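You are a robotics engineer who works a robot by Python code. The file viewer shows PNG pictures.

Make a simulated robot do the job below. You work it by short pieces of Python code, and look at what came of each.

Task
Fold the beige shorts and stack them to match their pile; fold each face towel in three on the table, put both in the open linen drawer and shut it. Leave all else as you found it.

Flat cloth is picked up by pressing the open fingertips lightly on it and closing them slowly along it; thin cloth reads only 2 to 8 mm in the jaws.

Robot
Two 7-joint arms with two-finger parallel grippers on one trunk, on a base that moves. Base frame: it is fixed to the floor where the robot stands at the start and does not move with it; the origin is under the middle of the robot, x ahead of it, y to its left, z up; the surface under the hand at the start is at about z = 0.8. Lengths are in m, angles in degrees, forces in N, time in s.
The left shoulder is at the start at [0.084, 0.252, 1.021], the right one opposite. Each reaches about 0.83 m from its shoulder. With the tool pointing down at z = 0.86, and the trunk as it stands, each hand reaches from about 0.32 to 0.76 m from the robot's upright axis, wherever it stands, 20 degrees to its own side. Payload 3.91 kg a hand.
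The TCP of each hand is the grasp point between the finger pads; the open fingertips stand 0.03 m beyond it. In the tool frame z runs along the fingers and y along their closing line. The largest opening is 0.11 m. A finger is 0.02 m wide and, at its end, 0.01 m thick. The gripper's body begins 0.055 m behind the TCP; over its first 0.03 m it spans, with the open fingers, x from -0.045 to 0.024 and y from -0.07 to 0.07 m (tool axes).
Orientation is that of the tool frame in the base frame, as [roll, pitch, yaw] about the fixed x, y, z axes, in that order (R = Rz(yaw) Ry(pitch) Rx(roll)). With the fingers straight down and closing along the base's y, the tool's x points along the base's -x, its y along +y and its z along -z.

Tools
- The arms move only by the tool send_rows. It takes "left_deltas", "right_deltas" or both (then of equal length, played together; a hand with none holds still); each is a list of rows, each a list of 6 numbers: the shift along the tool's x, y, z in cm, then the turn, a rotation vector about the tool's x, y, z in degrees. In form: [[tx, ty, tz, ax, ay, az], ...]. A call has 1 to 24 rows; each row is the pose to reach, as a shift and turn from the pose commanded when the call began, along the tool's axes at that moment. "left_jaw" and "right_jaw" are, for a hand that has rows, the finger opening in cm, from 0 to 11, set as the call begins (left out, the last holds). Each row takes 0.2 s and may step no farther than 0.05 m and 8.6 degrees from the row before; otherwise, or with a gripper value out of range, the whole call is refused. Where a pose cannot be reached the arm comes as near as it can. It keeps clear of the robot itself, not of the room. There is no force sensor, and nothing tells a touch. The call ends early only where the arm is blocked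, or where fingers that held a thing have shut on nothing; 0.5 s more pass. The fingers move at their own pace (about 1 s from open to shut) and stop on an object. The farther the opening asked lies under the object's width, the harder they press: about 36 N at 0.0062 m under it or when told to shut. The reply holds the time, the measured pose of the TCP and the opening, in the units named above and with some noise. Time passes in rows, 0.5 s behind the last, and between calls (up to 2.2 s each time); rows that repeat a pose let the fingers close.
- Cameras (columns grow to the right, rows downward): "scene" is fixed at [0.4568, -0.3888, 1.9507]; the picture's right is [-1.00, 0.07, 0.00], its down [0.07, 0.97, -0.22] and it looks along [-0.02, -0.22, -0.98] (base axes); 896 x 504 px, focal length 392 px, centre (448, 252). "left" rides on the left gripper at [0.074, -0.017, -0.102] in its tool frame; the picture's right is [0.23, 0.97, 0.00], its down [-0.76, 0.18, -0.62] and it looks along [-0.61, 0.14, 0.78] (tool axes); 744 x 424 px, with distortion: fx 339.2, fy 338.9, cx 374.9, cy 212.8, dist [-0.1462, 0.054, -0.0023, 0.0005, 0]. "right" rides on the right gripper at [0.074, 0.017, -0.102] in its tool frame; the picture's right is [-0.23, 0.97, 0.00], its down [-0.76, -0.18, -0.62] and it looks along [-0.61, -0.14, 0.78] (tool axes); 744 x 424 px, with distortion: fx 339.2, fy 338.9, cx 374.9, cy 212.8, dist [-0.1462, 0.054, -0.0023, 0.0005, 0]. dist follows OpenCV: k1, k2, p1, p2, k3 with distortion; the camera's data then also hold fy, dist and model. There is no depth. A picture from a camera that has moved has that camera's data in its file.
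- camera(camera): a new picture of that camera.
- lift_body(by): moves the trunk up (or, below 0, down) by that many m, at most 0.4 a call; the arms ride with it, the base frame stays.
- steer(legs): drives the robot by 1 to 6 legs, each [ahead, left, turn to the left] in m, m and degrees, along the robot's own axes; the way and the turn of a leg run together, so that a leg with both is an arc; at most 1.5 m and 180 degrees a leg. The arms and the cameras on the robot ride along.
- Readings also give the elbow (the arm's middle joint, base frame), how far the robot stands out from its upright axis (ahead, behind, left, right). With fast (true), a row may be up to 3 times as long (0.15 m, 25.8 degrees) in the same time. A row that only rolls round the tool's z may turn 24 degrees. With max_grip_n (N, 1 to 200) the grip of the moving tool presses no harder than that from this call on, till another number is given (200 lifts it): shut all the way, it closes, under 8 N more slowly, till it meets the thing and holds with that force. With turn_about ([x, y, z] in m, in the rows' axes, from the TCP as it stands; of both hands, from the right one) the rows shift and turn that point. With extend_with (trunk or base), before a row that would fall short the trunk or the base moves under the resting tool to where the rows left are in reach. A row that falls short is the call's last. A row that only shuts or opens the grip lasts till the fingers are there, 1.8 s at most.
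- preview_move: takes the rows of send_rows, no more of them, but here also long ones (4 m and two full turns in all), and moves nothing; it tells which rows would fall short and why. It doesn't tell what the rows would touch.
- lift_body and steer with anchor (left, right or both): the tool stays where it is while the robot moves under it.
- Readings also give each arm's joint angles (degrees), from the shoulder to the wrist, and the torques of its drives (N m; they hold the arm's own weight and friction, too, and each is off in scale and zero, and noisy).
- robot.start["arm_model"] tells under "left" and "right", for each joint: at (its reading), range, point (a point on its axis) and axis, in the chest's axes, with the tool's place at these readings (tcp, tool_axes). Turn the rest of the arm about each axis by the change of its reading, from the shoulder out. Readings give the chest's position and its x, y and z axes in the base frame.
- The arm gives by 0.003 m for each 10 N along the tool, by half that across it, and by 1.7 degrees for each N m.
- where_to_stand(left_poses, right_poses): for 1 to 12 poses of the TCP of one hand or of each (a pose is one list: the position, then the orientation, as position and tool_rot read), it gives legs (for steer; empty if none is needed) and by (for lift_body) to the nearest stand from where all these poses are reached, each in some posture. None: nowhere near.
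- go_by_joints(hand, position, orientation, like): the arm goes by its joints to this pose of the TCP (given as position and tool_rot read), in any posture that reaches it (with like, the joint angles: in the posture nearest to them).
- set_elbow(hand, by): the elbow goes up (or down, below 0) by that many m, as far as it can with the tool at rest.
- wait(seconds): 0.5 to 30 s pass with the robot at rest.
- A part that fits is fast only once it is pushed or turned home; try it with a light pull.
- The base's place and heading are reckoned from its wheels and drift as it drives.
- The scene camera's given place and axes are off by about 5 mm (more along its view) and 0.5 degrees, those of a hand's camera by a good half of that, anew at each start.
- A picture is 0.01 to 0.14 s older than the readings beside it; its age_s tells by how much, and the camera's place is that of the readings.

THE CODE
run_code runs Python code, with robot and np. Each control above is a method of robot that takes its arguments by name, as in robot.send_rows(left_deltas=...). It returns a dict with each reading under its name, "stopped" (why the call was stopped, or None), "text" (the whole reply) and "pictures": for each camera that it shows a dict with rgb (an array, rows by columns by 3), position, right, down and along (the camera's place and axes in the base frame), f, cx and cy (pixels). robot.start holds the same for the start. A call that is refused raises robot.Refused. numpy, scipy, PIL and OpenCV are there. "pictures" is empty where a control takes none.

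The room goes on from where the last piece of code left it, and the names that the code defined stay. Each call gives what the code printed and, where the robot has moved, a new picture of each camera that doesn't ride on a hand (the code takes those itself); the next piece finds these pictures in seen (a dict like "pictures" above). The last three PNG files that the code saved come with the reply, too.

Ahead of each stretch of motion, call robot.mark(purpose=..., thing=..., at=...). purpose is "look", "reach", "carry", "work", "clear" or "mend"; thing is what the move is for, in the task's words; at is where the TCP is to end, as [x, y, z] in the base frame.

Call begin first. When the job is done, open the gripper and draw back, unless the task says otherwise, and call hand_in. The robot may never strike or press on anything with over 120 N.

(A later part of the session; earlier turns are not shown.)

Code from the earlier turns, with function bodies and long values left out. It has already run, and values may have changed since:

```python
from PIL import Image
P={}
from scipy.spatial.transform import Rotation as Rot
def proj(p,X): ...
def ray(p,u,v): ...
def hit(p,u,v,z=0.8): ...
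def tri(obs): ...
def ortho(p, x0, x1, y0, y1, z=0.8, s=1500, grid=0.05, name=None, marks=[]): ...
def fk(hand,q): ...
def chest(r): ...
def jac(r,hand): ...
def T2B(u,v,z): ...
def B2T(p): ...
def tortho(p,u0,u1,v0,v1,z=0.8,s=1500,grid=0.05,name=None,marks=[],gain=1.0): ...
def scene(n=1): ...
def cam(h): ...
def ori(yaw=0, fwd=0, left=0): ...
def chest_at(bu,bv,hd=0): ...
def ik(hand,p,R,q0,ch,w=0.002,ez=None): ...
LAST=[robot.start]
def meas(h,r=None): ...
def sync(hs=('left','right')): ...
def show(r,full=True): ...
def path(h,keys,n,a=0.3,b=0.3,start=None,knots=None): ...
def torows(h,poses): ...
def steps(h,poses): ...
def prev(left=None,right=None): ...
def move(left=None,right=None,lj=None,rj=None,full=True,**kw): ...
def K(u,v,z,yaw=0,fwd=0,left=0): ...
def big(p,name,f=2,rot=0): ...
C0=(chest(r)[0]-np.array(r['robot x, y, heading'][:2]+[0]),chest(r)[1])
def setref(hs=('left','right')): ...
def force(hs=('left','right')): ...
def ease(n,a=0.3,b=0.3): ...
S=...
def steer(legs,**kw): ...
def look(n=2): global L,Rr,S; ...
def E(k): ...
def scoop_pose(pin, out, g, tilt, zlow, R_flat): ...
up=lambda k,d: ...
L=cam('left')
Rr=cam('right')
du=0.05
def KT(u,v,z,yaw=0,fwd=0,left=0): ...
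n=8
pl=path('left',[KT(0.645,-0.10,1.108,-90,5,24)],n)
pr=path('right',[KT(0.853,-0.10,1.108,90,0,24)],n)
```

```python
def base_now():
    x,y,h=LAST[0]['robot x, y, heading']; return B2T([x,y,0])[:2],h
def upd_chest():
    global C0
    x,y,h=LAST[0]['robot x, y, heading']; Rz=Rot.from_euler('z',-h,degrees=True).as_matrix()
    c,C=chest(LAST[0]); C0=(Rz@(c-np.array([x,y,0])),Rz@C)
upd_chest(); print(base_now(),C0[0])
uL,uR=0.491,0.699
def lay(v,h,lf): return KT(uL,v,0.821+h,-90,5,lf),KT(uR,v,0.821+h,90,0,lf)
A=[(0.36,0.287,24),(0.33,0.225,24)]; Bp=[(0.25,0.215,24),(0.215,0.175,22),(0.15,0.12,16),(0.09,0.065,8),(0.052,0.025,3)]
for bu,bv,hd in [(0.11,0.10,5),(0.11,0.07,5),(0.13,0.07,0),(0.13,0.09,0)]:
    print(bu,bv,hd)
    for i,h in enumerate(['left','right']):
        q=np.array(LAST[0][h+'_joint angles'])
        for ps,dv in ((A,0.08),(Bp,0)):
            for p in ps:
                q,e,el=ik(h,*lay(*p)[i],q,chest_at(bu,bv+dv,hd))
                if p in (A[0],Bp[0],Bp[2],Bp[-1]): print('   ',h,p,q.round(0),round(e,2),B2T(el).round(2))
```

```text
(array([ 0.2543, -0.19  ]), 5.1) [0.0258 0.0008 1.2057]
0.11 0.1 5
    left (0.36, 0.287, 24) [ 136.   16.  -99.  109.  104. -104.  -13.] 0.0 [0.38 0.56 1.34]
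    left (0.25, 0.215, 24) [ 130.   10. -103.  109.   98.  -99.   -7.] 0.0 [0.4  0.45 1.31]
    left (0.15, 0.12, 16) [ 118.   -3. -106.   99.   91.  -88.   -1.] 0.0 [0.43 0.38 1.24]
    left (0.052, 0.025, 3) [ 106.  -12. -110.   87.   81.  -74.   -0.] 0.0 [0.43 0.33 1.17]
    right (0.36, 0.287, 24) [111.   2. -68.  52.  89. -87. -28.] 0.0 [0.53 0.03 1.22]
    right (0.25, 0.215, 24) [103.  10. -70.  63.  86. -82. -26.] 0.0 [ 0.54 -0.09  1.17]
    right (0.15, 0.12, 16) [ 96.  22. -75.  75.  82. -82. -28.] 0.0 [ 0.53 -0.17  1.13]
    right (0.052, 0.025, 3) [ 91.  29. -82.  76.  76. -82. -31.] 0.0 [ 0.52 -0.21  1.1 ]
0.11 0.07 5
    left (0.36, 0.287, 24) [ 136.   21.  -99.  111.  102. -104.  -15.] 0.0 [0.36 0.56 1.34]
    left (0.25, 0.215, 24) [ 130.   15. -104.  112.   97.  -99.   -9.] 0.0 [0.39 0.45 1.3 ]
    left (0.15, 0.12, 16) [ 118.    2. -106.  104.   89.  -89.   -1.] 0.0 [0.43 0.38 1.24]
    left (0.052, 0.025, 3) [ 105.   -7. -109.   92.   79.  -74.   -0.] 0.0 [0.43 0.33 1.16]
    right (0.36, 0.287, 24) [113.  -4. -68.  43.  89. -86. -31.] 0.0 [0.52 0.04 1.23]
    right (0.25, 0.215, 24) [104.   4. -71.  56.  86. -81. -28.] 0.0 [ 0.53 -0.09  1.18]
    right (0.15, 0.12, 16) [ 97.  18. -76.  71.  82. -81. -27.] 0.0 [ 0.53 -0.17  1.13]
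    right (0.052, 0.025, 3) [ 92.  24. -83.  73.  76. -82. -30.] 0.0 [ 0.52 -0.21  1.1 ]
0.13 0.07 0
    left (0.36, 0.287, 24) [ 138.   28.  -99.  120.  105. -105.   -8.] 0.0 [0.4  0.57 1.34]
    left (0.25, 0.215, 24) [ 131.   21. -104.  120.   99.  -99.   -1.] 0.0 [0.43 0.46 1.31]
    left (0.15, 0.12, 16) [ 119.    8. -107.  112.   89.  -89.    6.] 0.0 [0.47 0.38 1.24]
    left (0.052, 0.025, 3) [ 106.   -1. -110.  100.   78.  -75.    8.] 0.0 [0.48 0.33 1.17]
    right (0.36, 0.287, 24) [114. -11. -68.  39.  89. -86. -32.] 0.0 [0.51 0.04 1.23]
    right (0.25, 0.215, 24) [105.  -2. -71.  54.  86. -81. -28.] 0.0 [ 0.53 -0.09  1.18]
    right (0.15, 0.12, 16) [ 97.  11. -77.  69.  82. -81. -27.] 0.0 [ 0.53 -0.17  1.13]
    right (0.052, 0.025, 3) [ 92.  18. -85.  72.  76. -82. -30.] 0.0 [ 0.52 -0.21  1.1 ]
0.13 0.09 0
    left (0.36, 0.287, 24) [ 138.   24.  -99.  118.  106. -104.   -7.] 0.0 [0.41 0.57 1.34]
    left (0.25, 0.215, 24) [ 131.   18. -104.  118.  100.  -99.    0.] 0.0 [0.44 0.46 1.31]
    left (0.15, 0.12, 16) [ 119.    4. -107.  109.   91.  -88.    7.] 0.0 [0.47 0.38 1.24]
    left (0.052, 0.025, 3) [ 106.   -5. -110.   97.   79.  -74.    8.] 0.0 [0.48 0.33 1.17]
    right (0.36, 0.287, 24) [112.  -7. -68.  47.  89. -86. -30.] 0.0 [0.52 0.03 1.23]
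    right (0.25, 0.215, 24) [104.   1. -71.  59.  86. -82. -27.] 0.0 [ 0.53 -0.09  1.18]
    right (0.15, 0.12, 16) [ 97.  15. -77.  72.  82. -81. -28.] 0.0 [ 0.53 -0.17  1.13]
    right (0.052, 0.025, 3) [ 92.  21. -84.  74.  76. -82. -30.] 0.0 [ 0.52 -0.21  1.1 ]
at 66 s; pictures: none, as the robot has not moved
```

```python
def go_base(bu,bv,dturn=0,**kw):
    (u0,v0),h=base_now(); d=T2B(bu-u0,bv-v0,0); a=np.radians(h)
    leg=[d[0]*np.cos(a)+d[1]*np.sin(a),-d[0]*np.sin(a)+d[1]*np.cos(a),dturn]
    print('leg',np.round(leg,3)); return steer([leg],**kw)
robot.mark(purpose='carry',thing='beige shorts',at=list(T2B(0.49,0.052,0.876)))
go_base(0.115,0.16)
look(2); tortho(L,0.3,1.05,-0.2,0.45,z=0.818,s=1500,name='o2.png');
```

```text
leg [-0.062  0.372  0.   ]
t 70.2 stopped None base [0.1355, 0.1497, 5.1] chest [0.1592, 0.1505, 1.2058]
  left T [0.5023 0.2421 1.1368] err [0. 0. 0.] ang 0.0 gap 0.0051
     q [135.5, 0.9, -96.7, 95.9, 106.1, -104.6, -10.2] tau [15.51, 1.84, 7.78, -2.83, -0.02, -0.67, 0.03] el [0.4  0.46 1.34]
  right T [0.7122 0.2428 1.1378] err [0. 0. 0.] ang 0.0 gap 0.0037
     q [108.6, 16.9, -66.1, 67.5, 90.9, -90.0, -27.4] tau [20.95, 0.95, 7.81, 1.72, 0.23, 0.55, 0.08] el [ 0.55 -0.07  1.2 ]
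at 71 s; pictures: scene, l.png, r.png, o2.png
```

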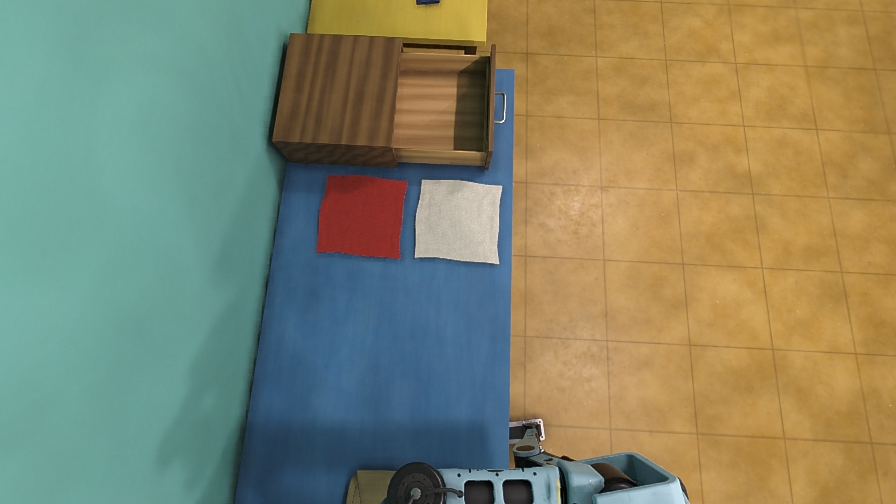

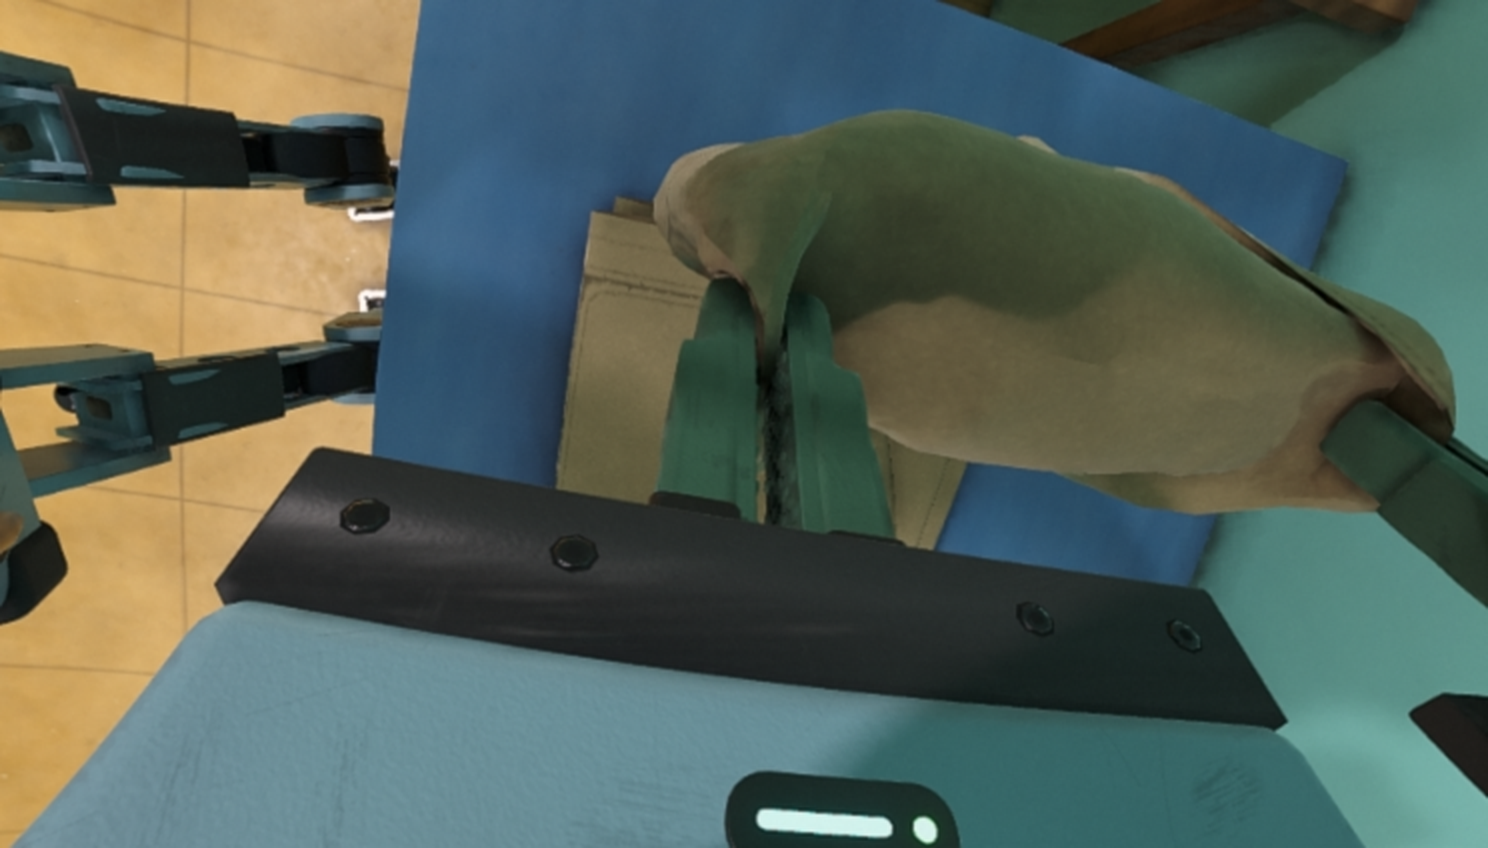

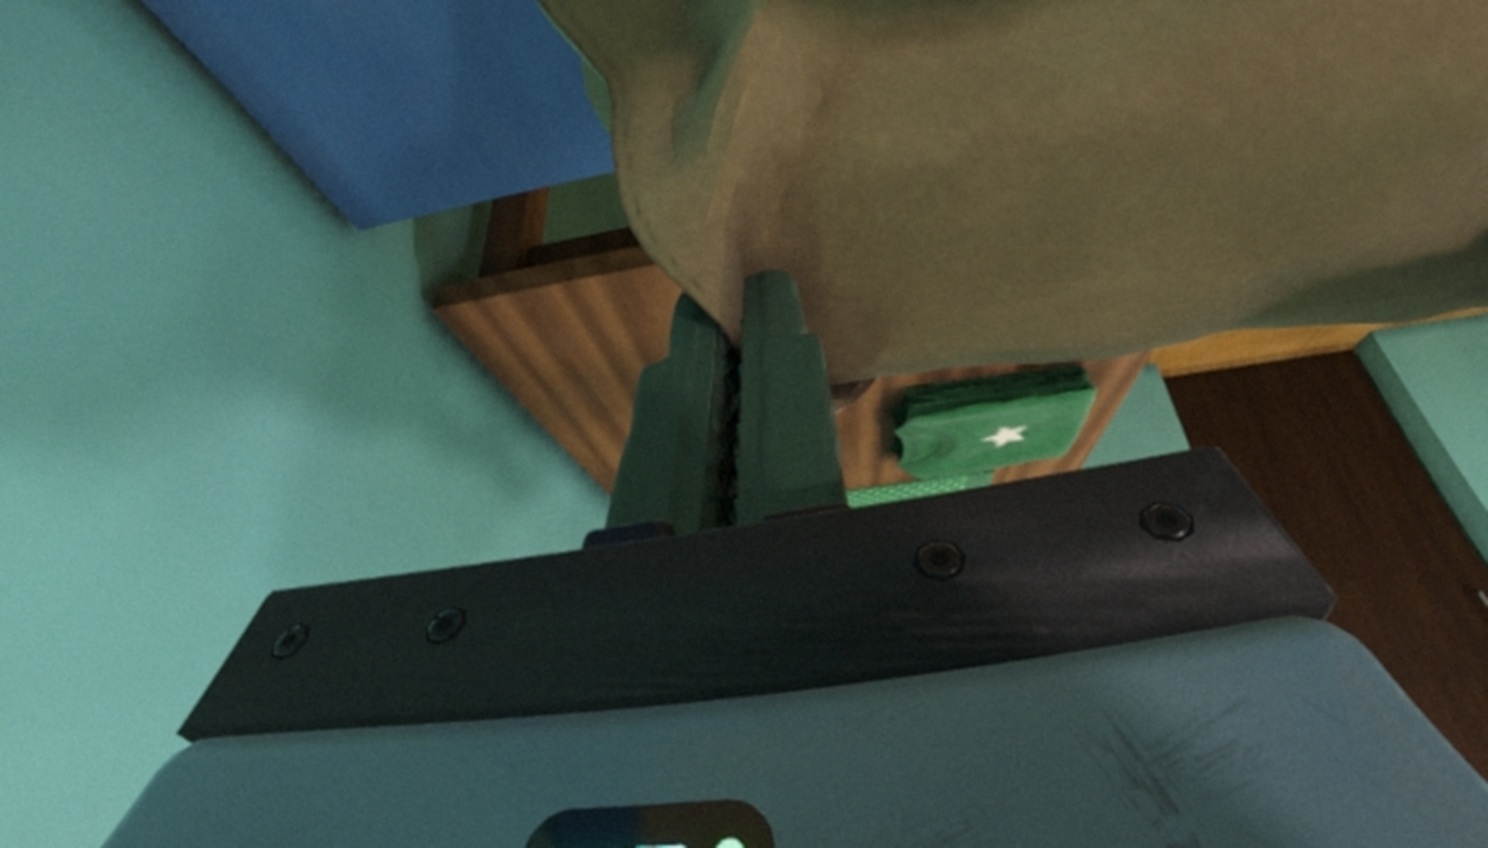

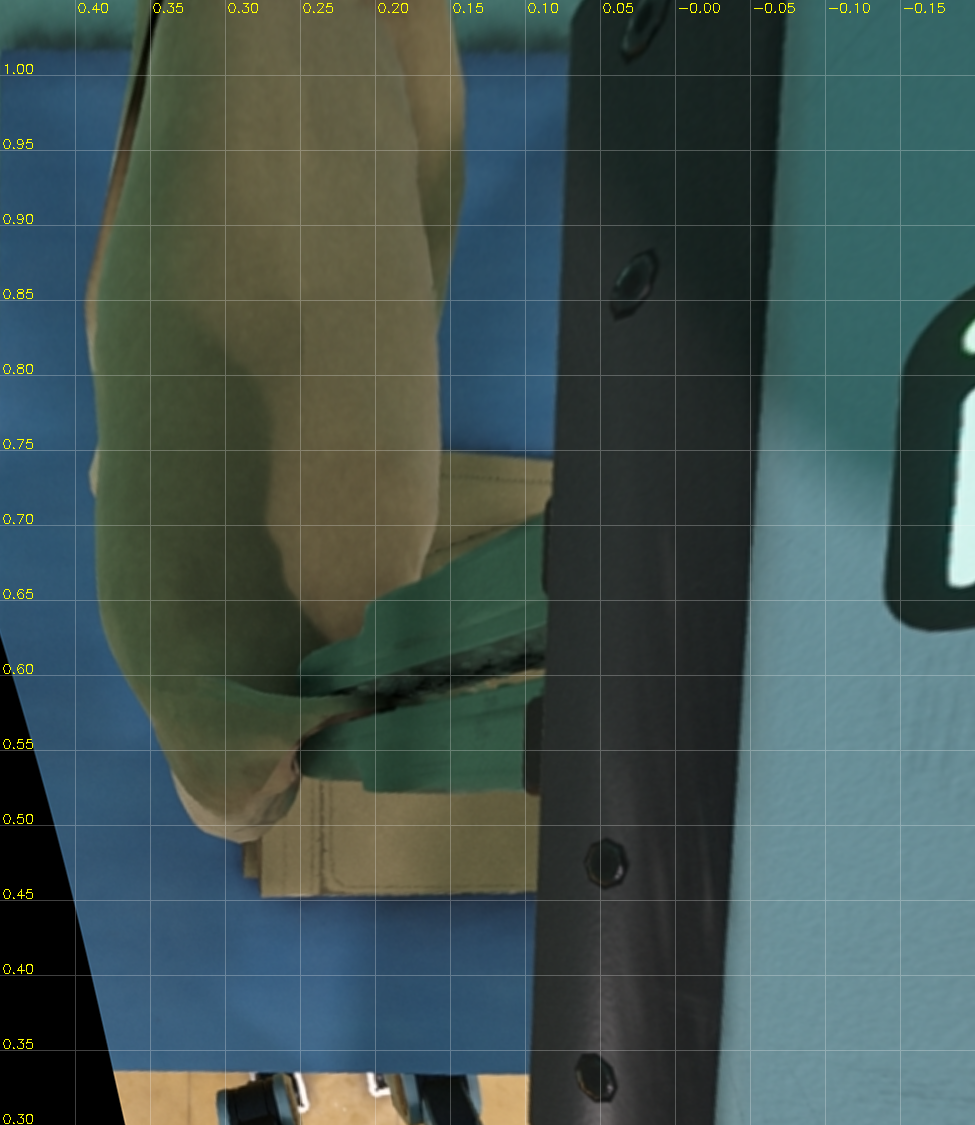

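```python
uL,uR=0.486,0.694
ks=[lay(0.33,0.283,24),lay(0.352,0.255,24),lay(0.335,0.218,24)]
n=10
pl=path('left',[k[0] for k in ks],n); pr=path('right',[k[1] for k in ks],n)
if prev(pl,pr):
    move(pl,pr)
    go_base(base_now()[0][0],base_now()[0][1]-0.085)
    look(1)
```

```text
left max step [0.022 0.033]
right max step [0.023 0.111]
every row is in reach
t 75.8 stopped None base [0.1354, 0.1499, 5.2] chest [0.1588, 0.1513, 1.2066]
  left T [0.4829 0.3231 1.0662] err [-0.7  0.4 -0.1] ang 0.1 gap 0.0051
     q [132.7, 13.3, -105.9, 112.4, 99.4, -95.8, -7.2] tau [15.2, 0.71, 7.14, -2.03, -0.15, -0.56, 0.04] el [0.39 0.53 1.32]
  right T [0.6934 0.3235 1.0666] err [-0.5  0.7  0.2] ang 0.4 gap 0.0037
     q [103.0, 6.7, -69.3, 62.1, 84.4, -82.6, -25.1] tau [21.19, 0.33, 7.49, 1.78, 0.18, 0.41, 0.05] el [ 0.54 -0.01  1.17]
leg [-0.018 -0.083  0.   ]
t 77.8 stopped None base [0.1225, 0.0667, 5.3] chest [0.1477, 0.0671, 1.2067]
  left T [0.4828 0.2388 1.0662] err [0. 0. 0.] ang 0.0 gap 0.0051
     q [132.7, 13.4, -106.0, 112.4, 99.4, -95.7, -7.3] tau [15.29, 0.14, 7.57, -1.76, -0.09, -0.62, 0.04] el [0.39 0.45 1.32]
  right T [0.6928 0.2383 1.0662] err [0. 0. 0.] ang 0.0 gap 0.0037
     q [103.0, 6.7, -69.3, 62.1, 84.4, -82.6, -25.1] tau [21.06, 0.81, 7.28, 2.33, 0.1, 0.52, 0.16] el [ 0.54 -0.1   1.17]
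at 79 s; pictures: scene, l.png, r.png
```

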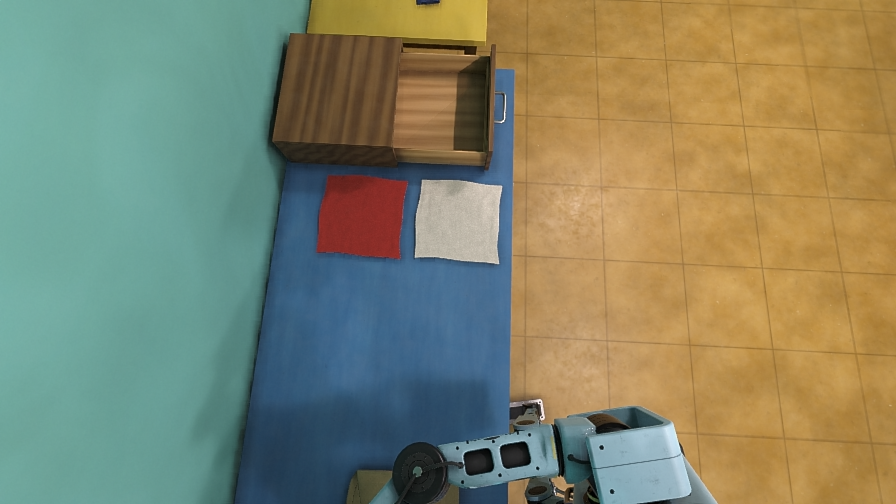

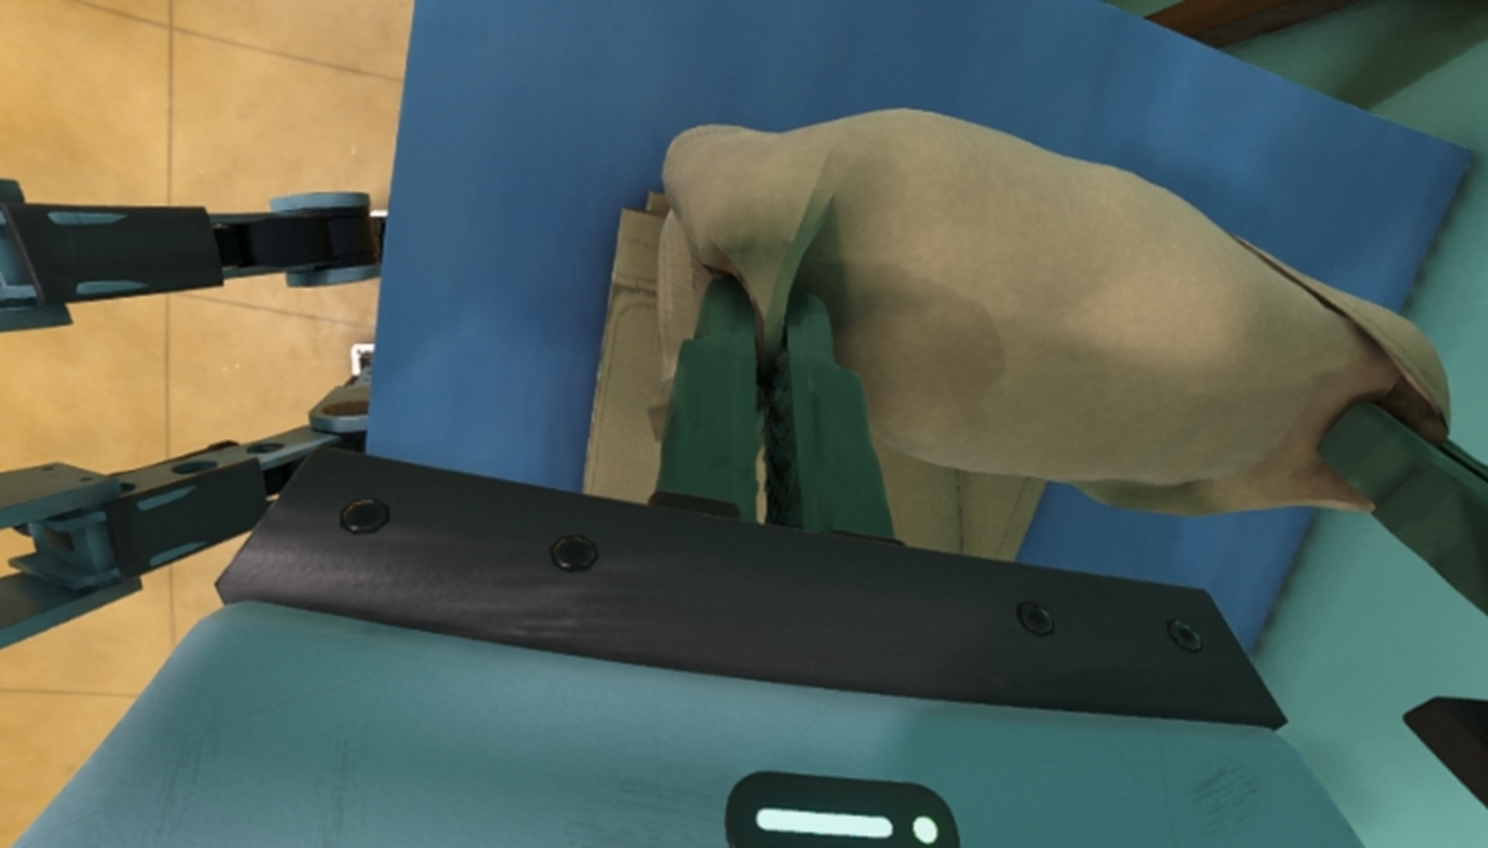

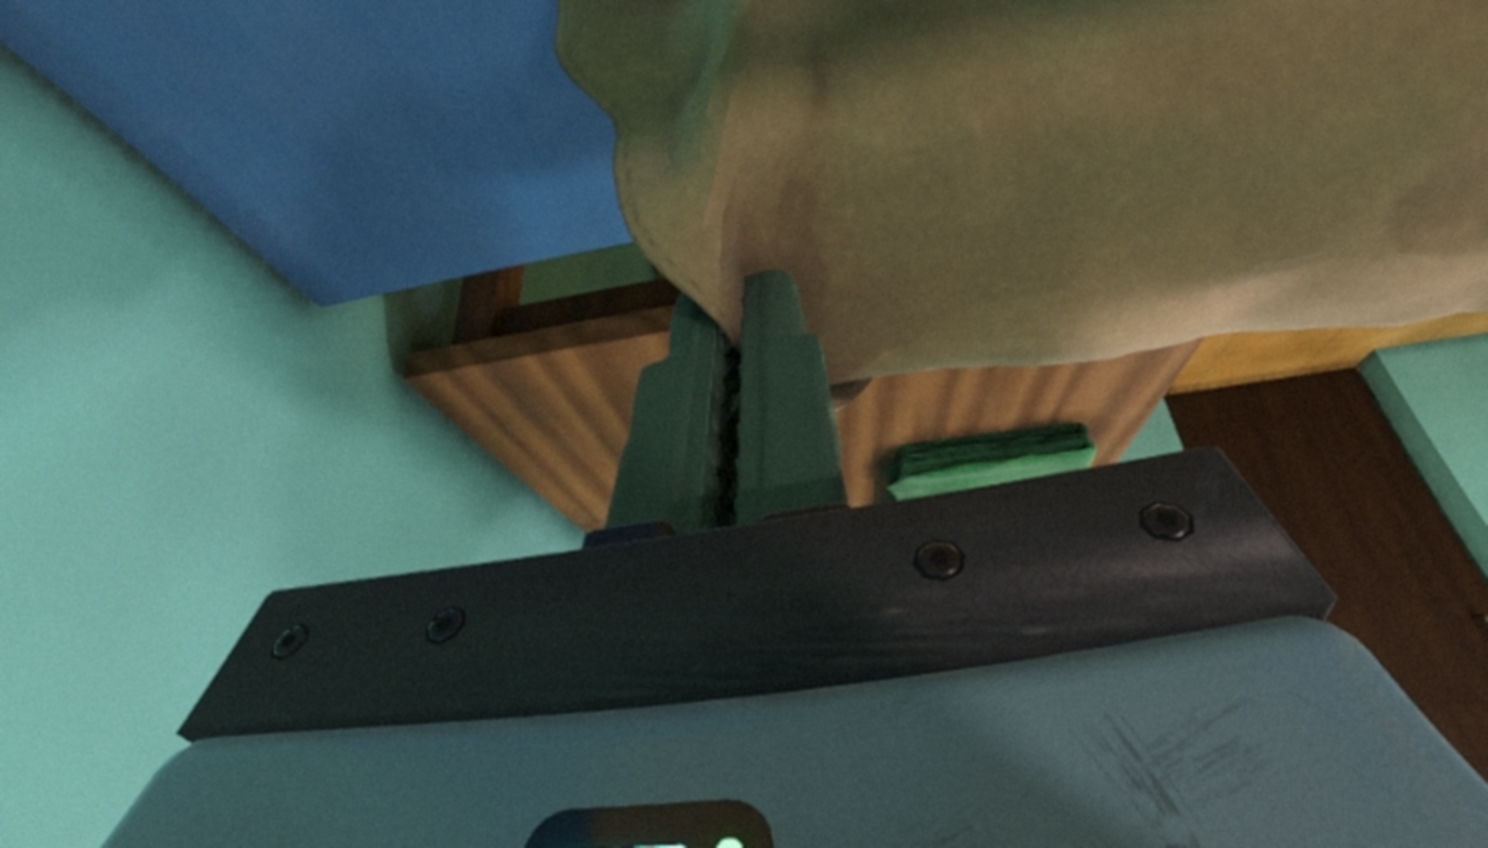

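```python
ims=[cam('left') for i in range(4)]
L=dict(ims[0]); L['rgb']=np.mean([i['rgb'] for i in ims],0).astype(np.uint8)
Image.fromarray(L['rgb']).crop((280,50,420,270)).resize((980,1540),Image.LANCZOS).save('l.png')
for px in [(650,410),(658,442),(662,380),(660,260),(665,170),(760,470)]:
    print(px,[B2T(hit(L,px[0]/2,px[1]/2,z)).round(3) for z in (0.822,0.86,0.9)])
print(B2T(L['position']))
```

```text
(650, 410) [array([0.485, 0.172, 0.822]), array([0.482, 0.181, 0.86 ]), array([0.479, 0.191, 0.9  ])]
(658, 442) [array([0.493, 0.154, 0.822]), array([0.489, 0.165, 0.86 ]), array([0.485, 0.177, 0.9  ])]
(662, 380) [array([0.489, 0.189, 0.822]), array([0.486, 0.197, 0.86 ]), array([0.482, 0.205, 0.9  ])]
(660, 260) [array([0.476, 0.253, 0.822]), array([0.474, 0.254, 0.86 ]), array([0.472, 0.255, 0.9  ])]
(665, 170) [array([0.47 , 0.298, 0.822]), array([0.469, 0.294, 0.86 ]), array([0.467, 0.291, 0.9  ])]
(760, 470) [array([0.554, 0.146, 0.822]), array([0.544, 0.158, 0.86 ]), array([0.533, 0.171, 0.9  ])]
[0.4554 0.2627 1.1875]
at 79 s; pictures: l.png
```

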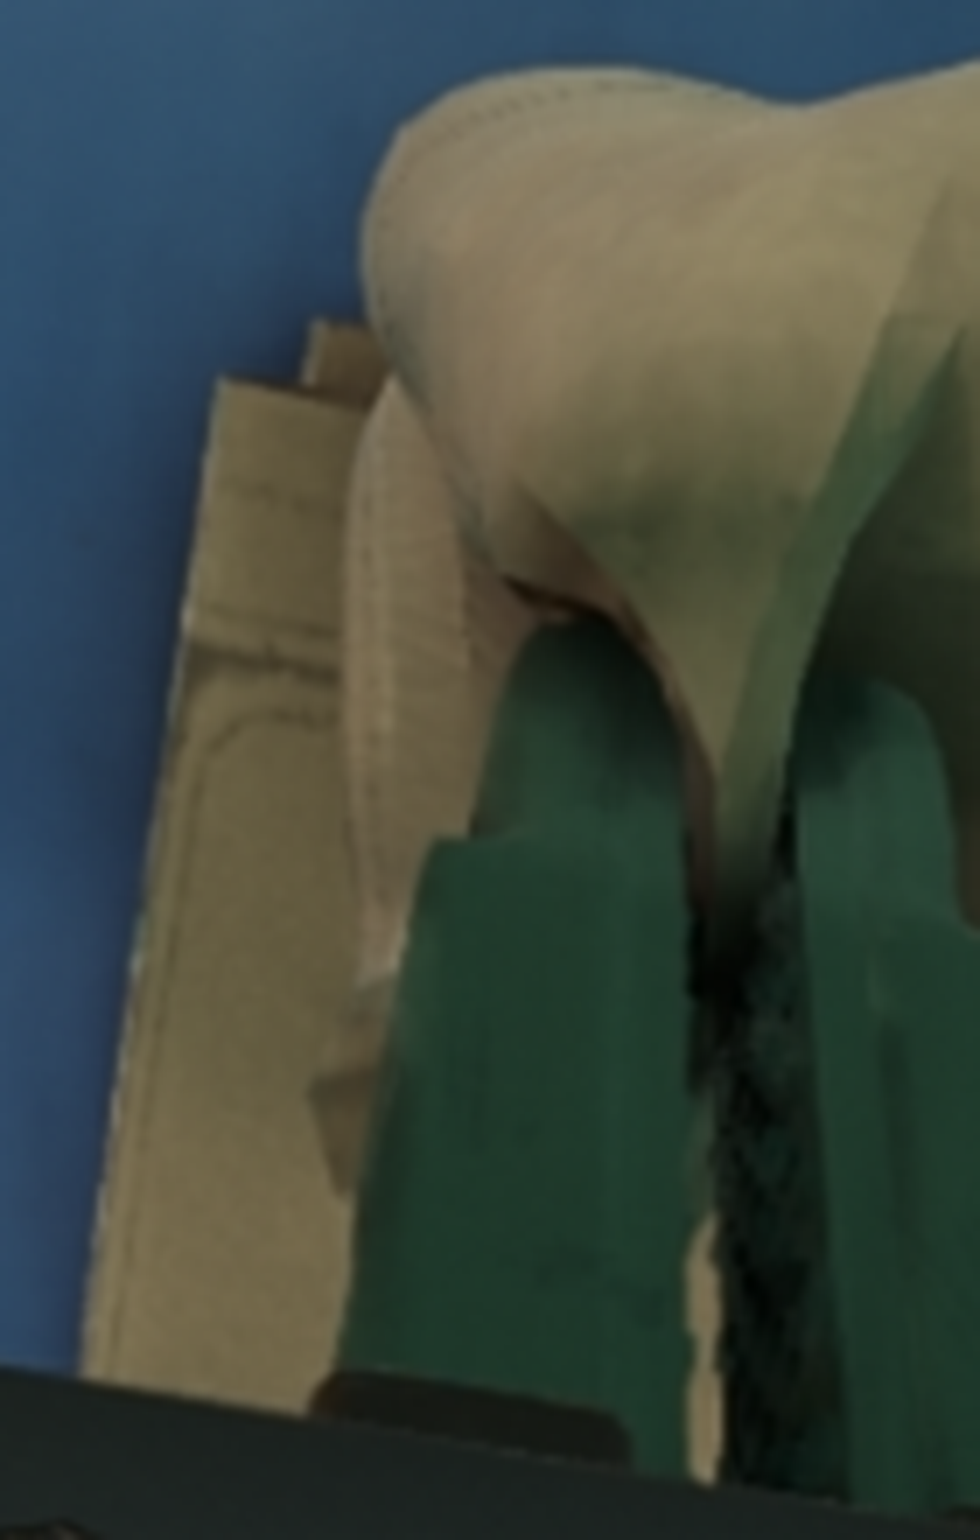

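```python
uL,uR=0.485,0.694
ks=[lay(0.215,0.178,22),lay(0.152,0.12,17),lay(0.095,0.07,10),lay(0.062,0.04,6)]
n=15
pl=path('left',[k[0] for k in ks],n,0.2,0.25); pr=path('right',[k[1] for k in ks],n,0.2,0.25)
if prev(pl,pr):
    move(pl,pr)
    look(2); tortho(S,0.3,0.9,-0.15,0.12,z=0.83,s=2400,name='o1.png',gain=1.3)
```

```text
left max step [0.023 2.   ]
right max step [0.023 1.996]
every row is in reach
t 82.5 stopped None base [0.1225, 0.0666, 5.3] chest [0.1477, 0.0666, 1.2059]
  left T [0.4826 0.0584 0.891 ] err [ 0.1 -0.4  0.3] ang 0.3 gap 0.0054
     q [110.2, -9.4, -111.2, 93.1, 84.0, -75.0, 2.2] tau [14.59, -1.31, 7.39, 0.5, -0.06, -0.08, 0.01] el [0.44 0.32 1.19]
  right T [0.6937 0.0587 0.8915] err [-0.3 -0.1  0.7] ang 0.3 gap 0.0037
     q [90.0, 27.3, -79.2, 78.2, 75.5, -82.6, -28.6] tau [19.5, 2.41, 7.37, 2.24, -0.15, -0.15, 0.18] el [ 0.52 -0.22  1.1 ]
at 83 s; pictures: scene, l.png, r.png, o1.png
```

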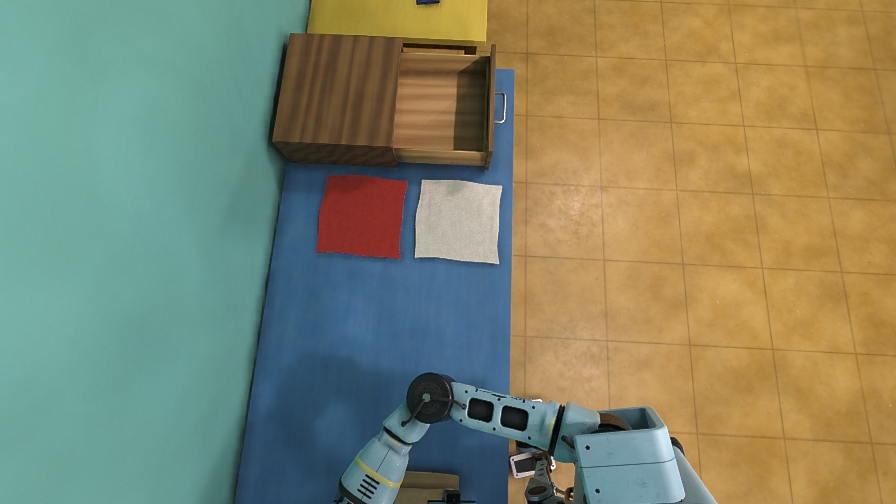

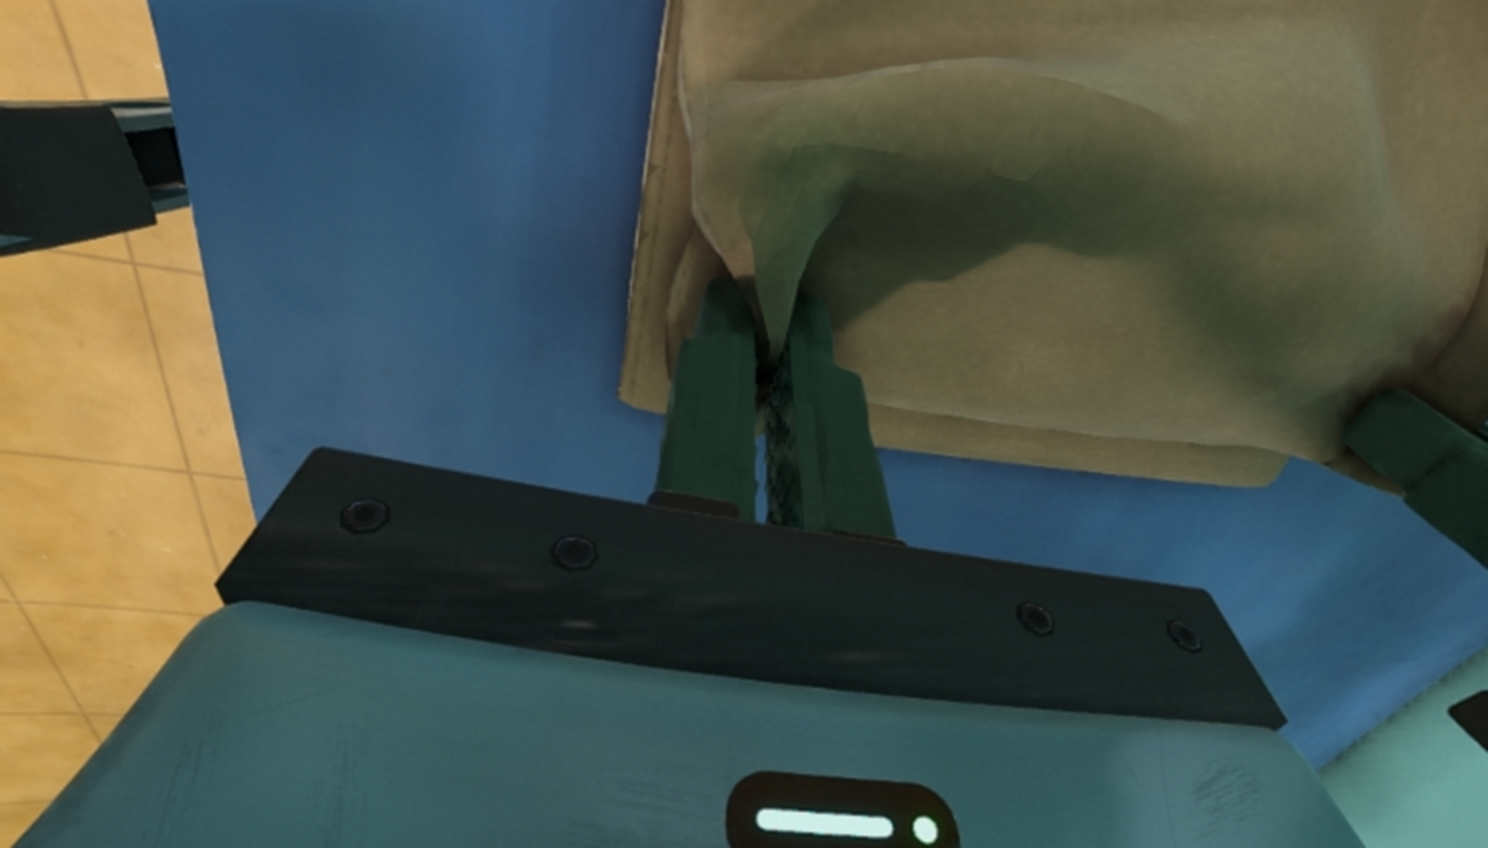

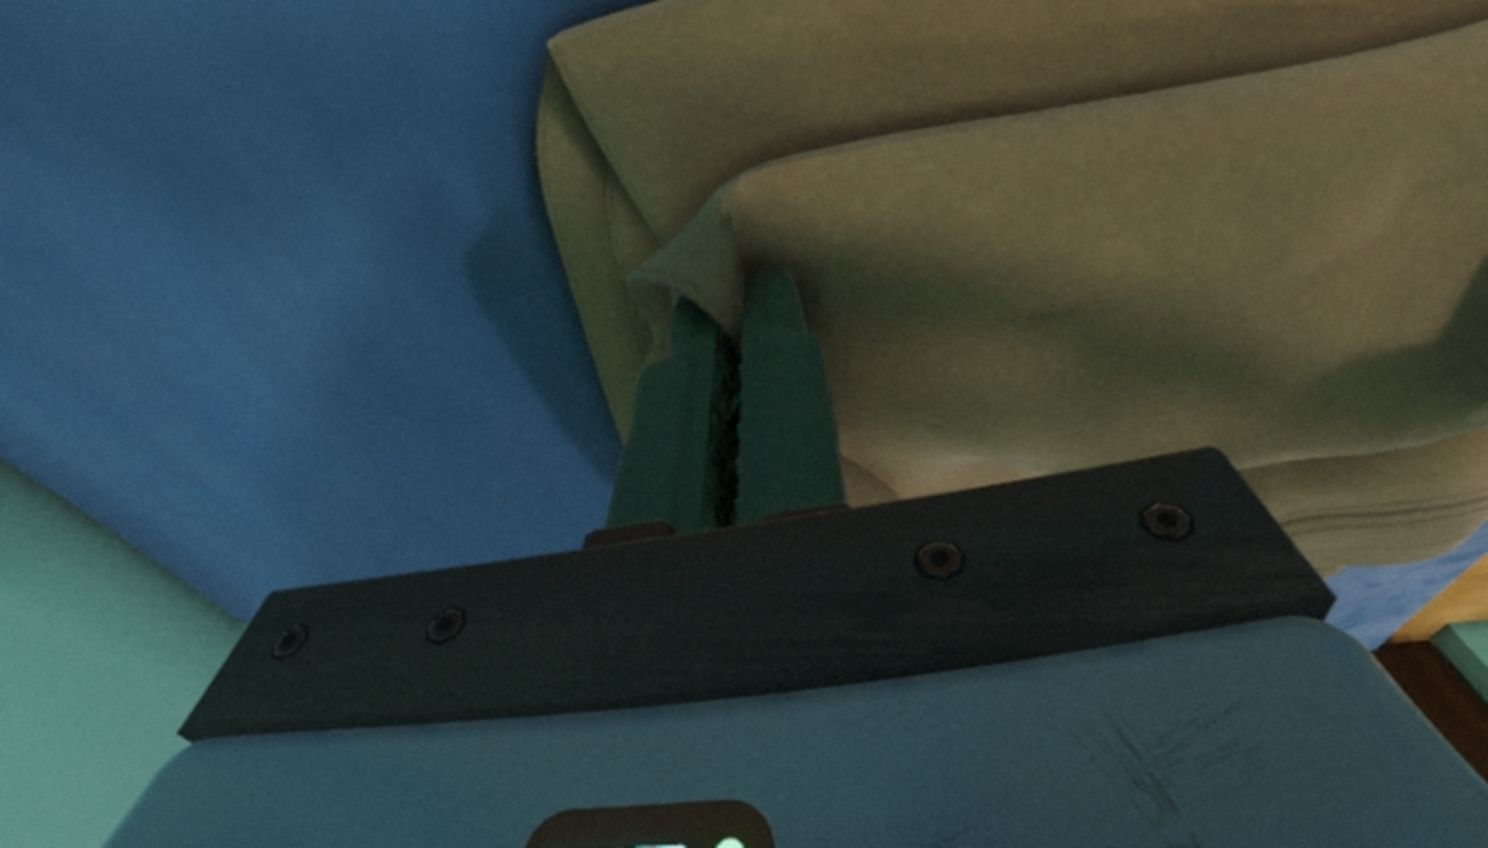

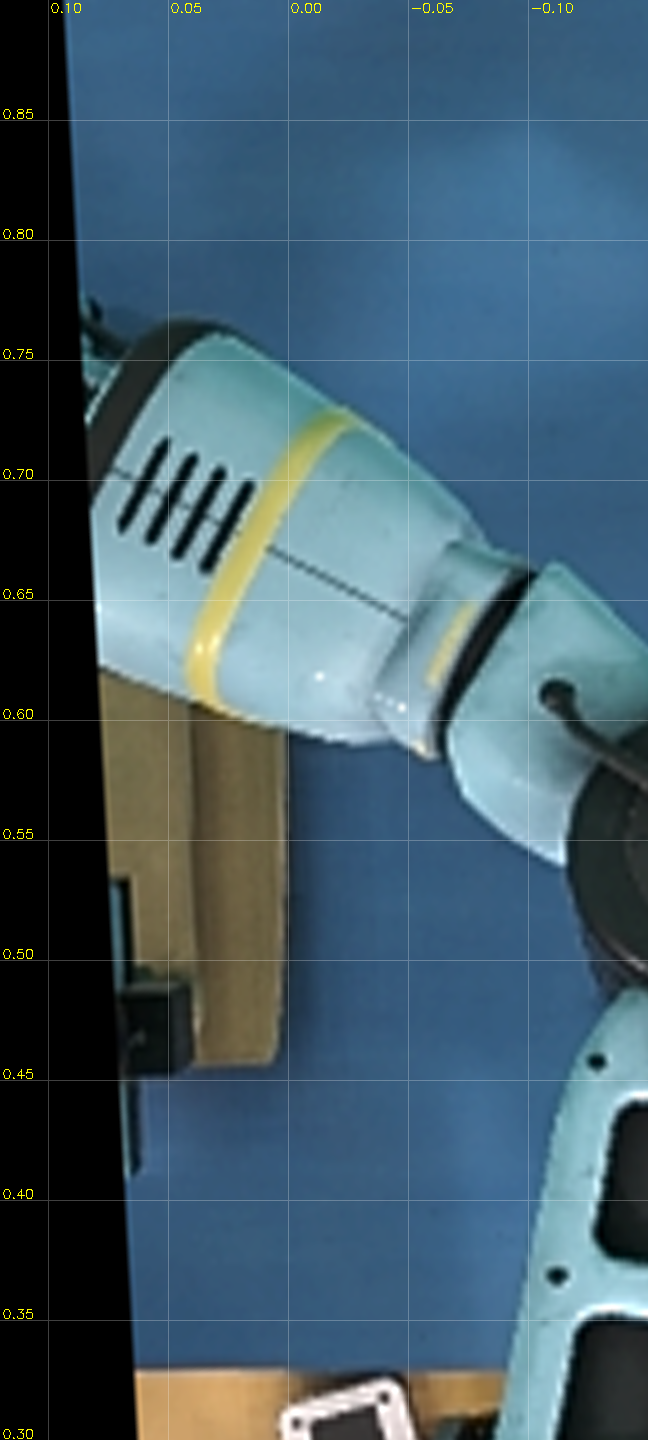

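```python
uL,uR=0.483,0.695
ks=[lay(0.044,0.034,7),lay(0.038,0.024,6)]
pl=path('left',[k[0] for k in ks],5); pr=path('right',[k[1] for k in ks],5)
if prev(pl,pr):
    move(pl,pr)
    look(2); tortho(S,0.3,0.9,-0.15,0.12,z=0.83,s=2400,name='o1.png',gain=1.3)
else:
    print(robot.preview_move(left_deltas=[[float(x) for x in r] for r in torows('left',path('left',[lay(0.038,0.024,0)[0]],5))])['text'])
```

```text
left max step [0.009 0.687]
right max step [0.009 0.685]
every row is in reach
t 84.0 stopped None base [0.1225, 0.0666, 5.3] chest [0.1475, 0.0669, 1.206]
  left T [0.4807 0.0344 0.8754] err [ 0.2 -0.5  0.7] ang 0.3 gap 0.0054
     q [107.5, -13.6, -111.9, 88.0, 83.3, -75.0, 1.8] tau [13.02, -2.31, 7.52, 1.27, 0.39, 0.2, 0.0] el [0.43 0.3  1.18]
  right T [0.6939 0.035  0.8758] err [-1.1  0.3  1. ] ang 0.1 gap 0.0037
     q [88.1, 30.4, -79.1, 79.5, 74.8, -81.1, -30.1] tau [18.46, 3.36, 7.26, 1.09, -0.38, 0.01, 0.08] el [ 0.52 -0.24  1.09]
at 85 s; pictures: scene, l.png, r.png, o1.png
```

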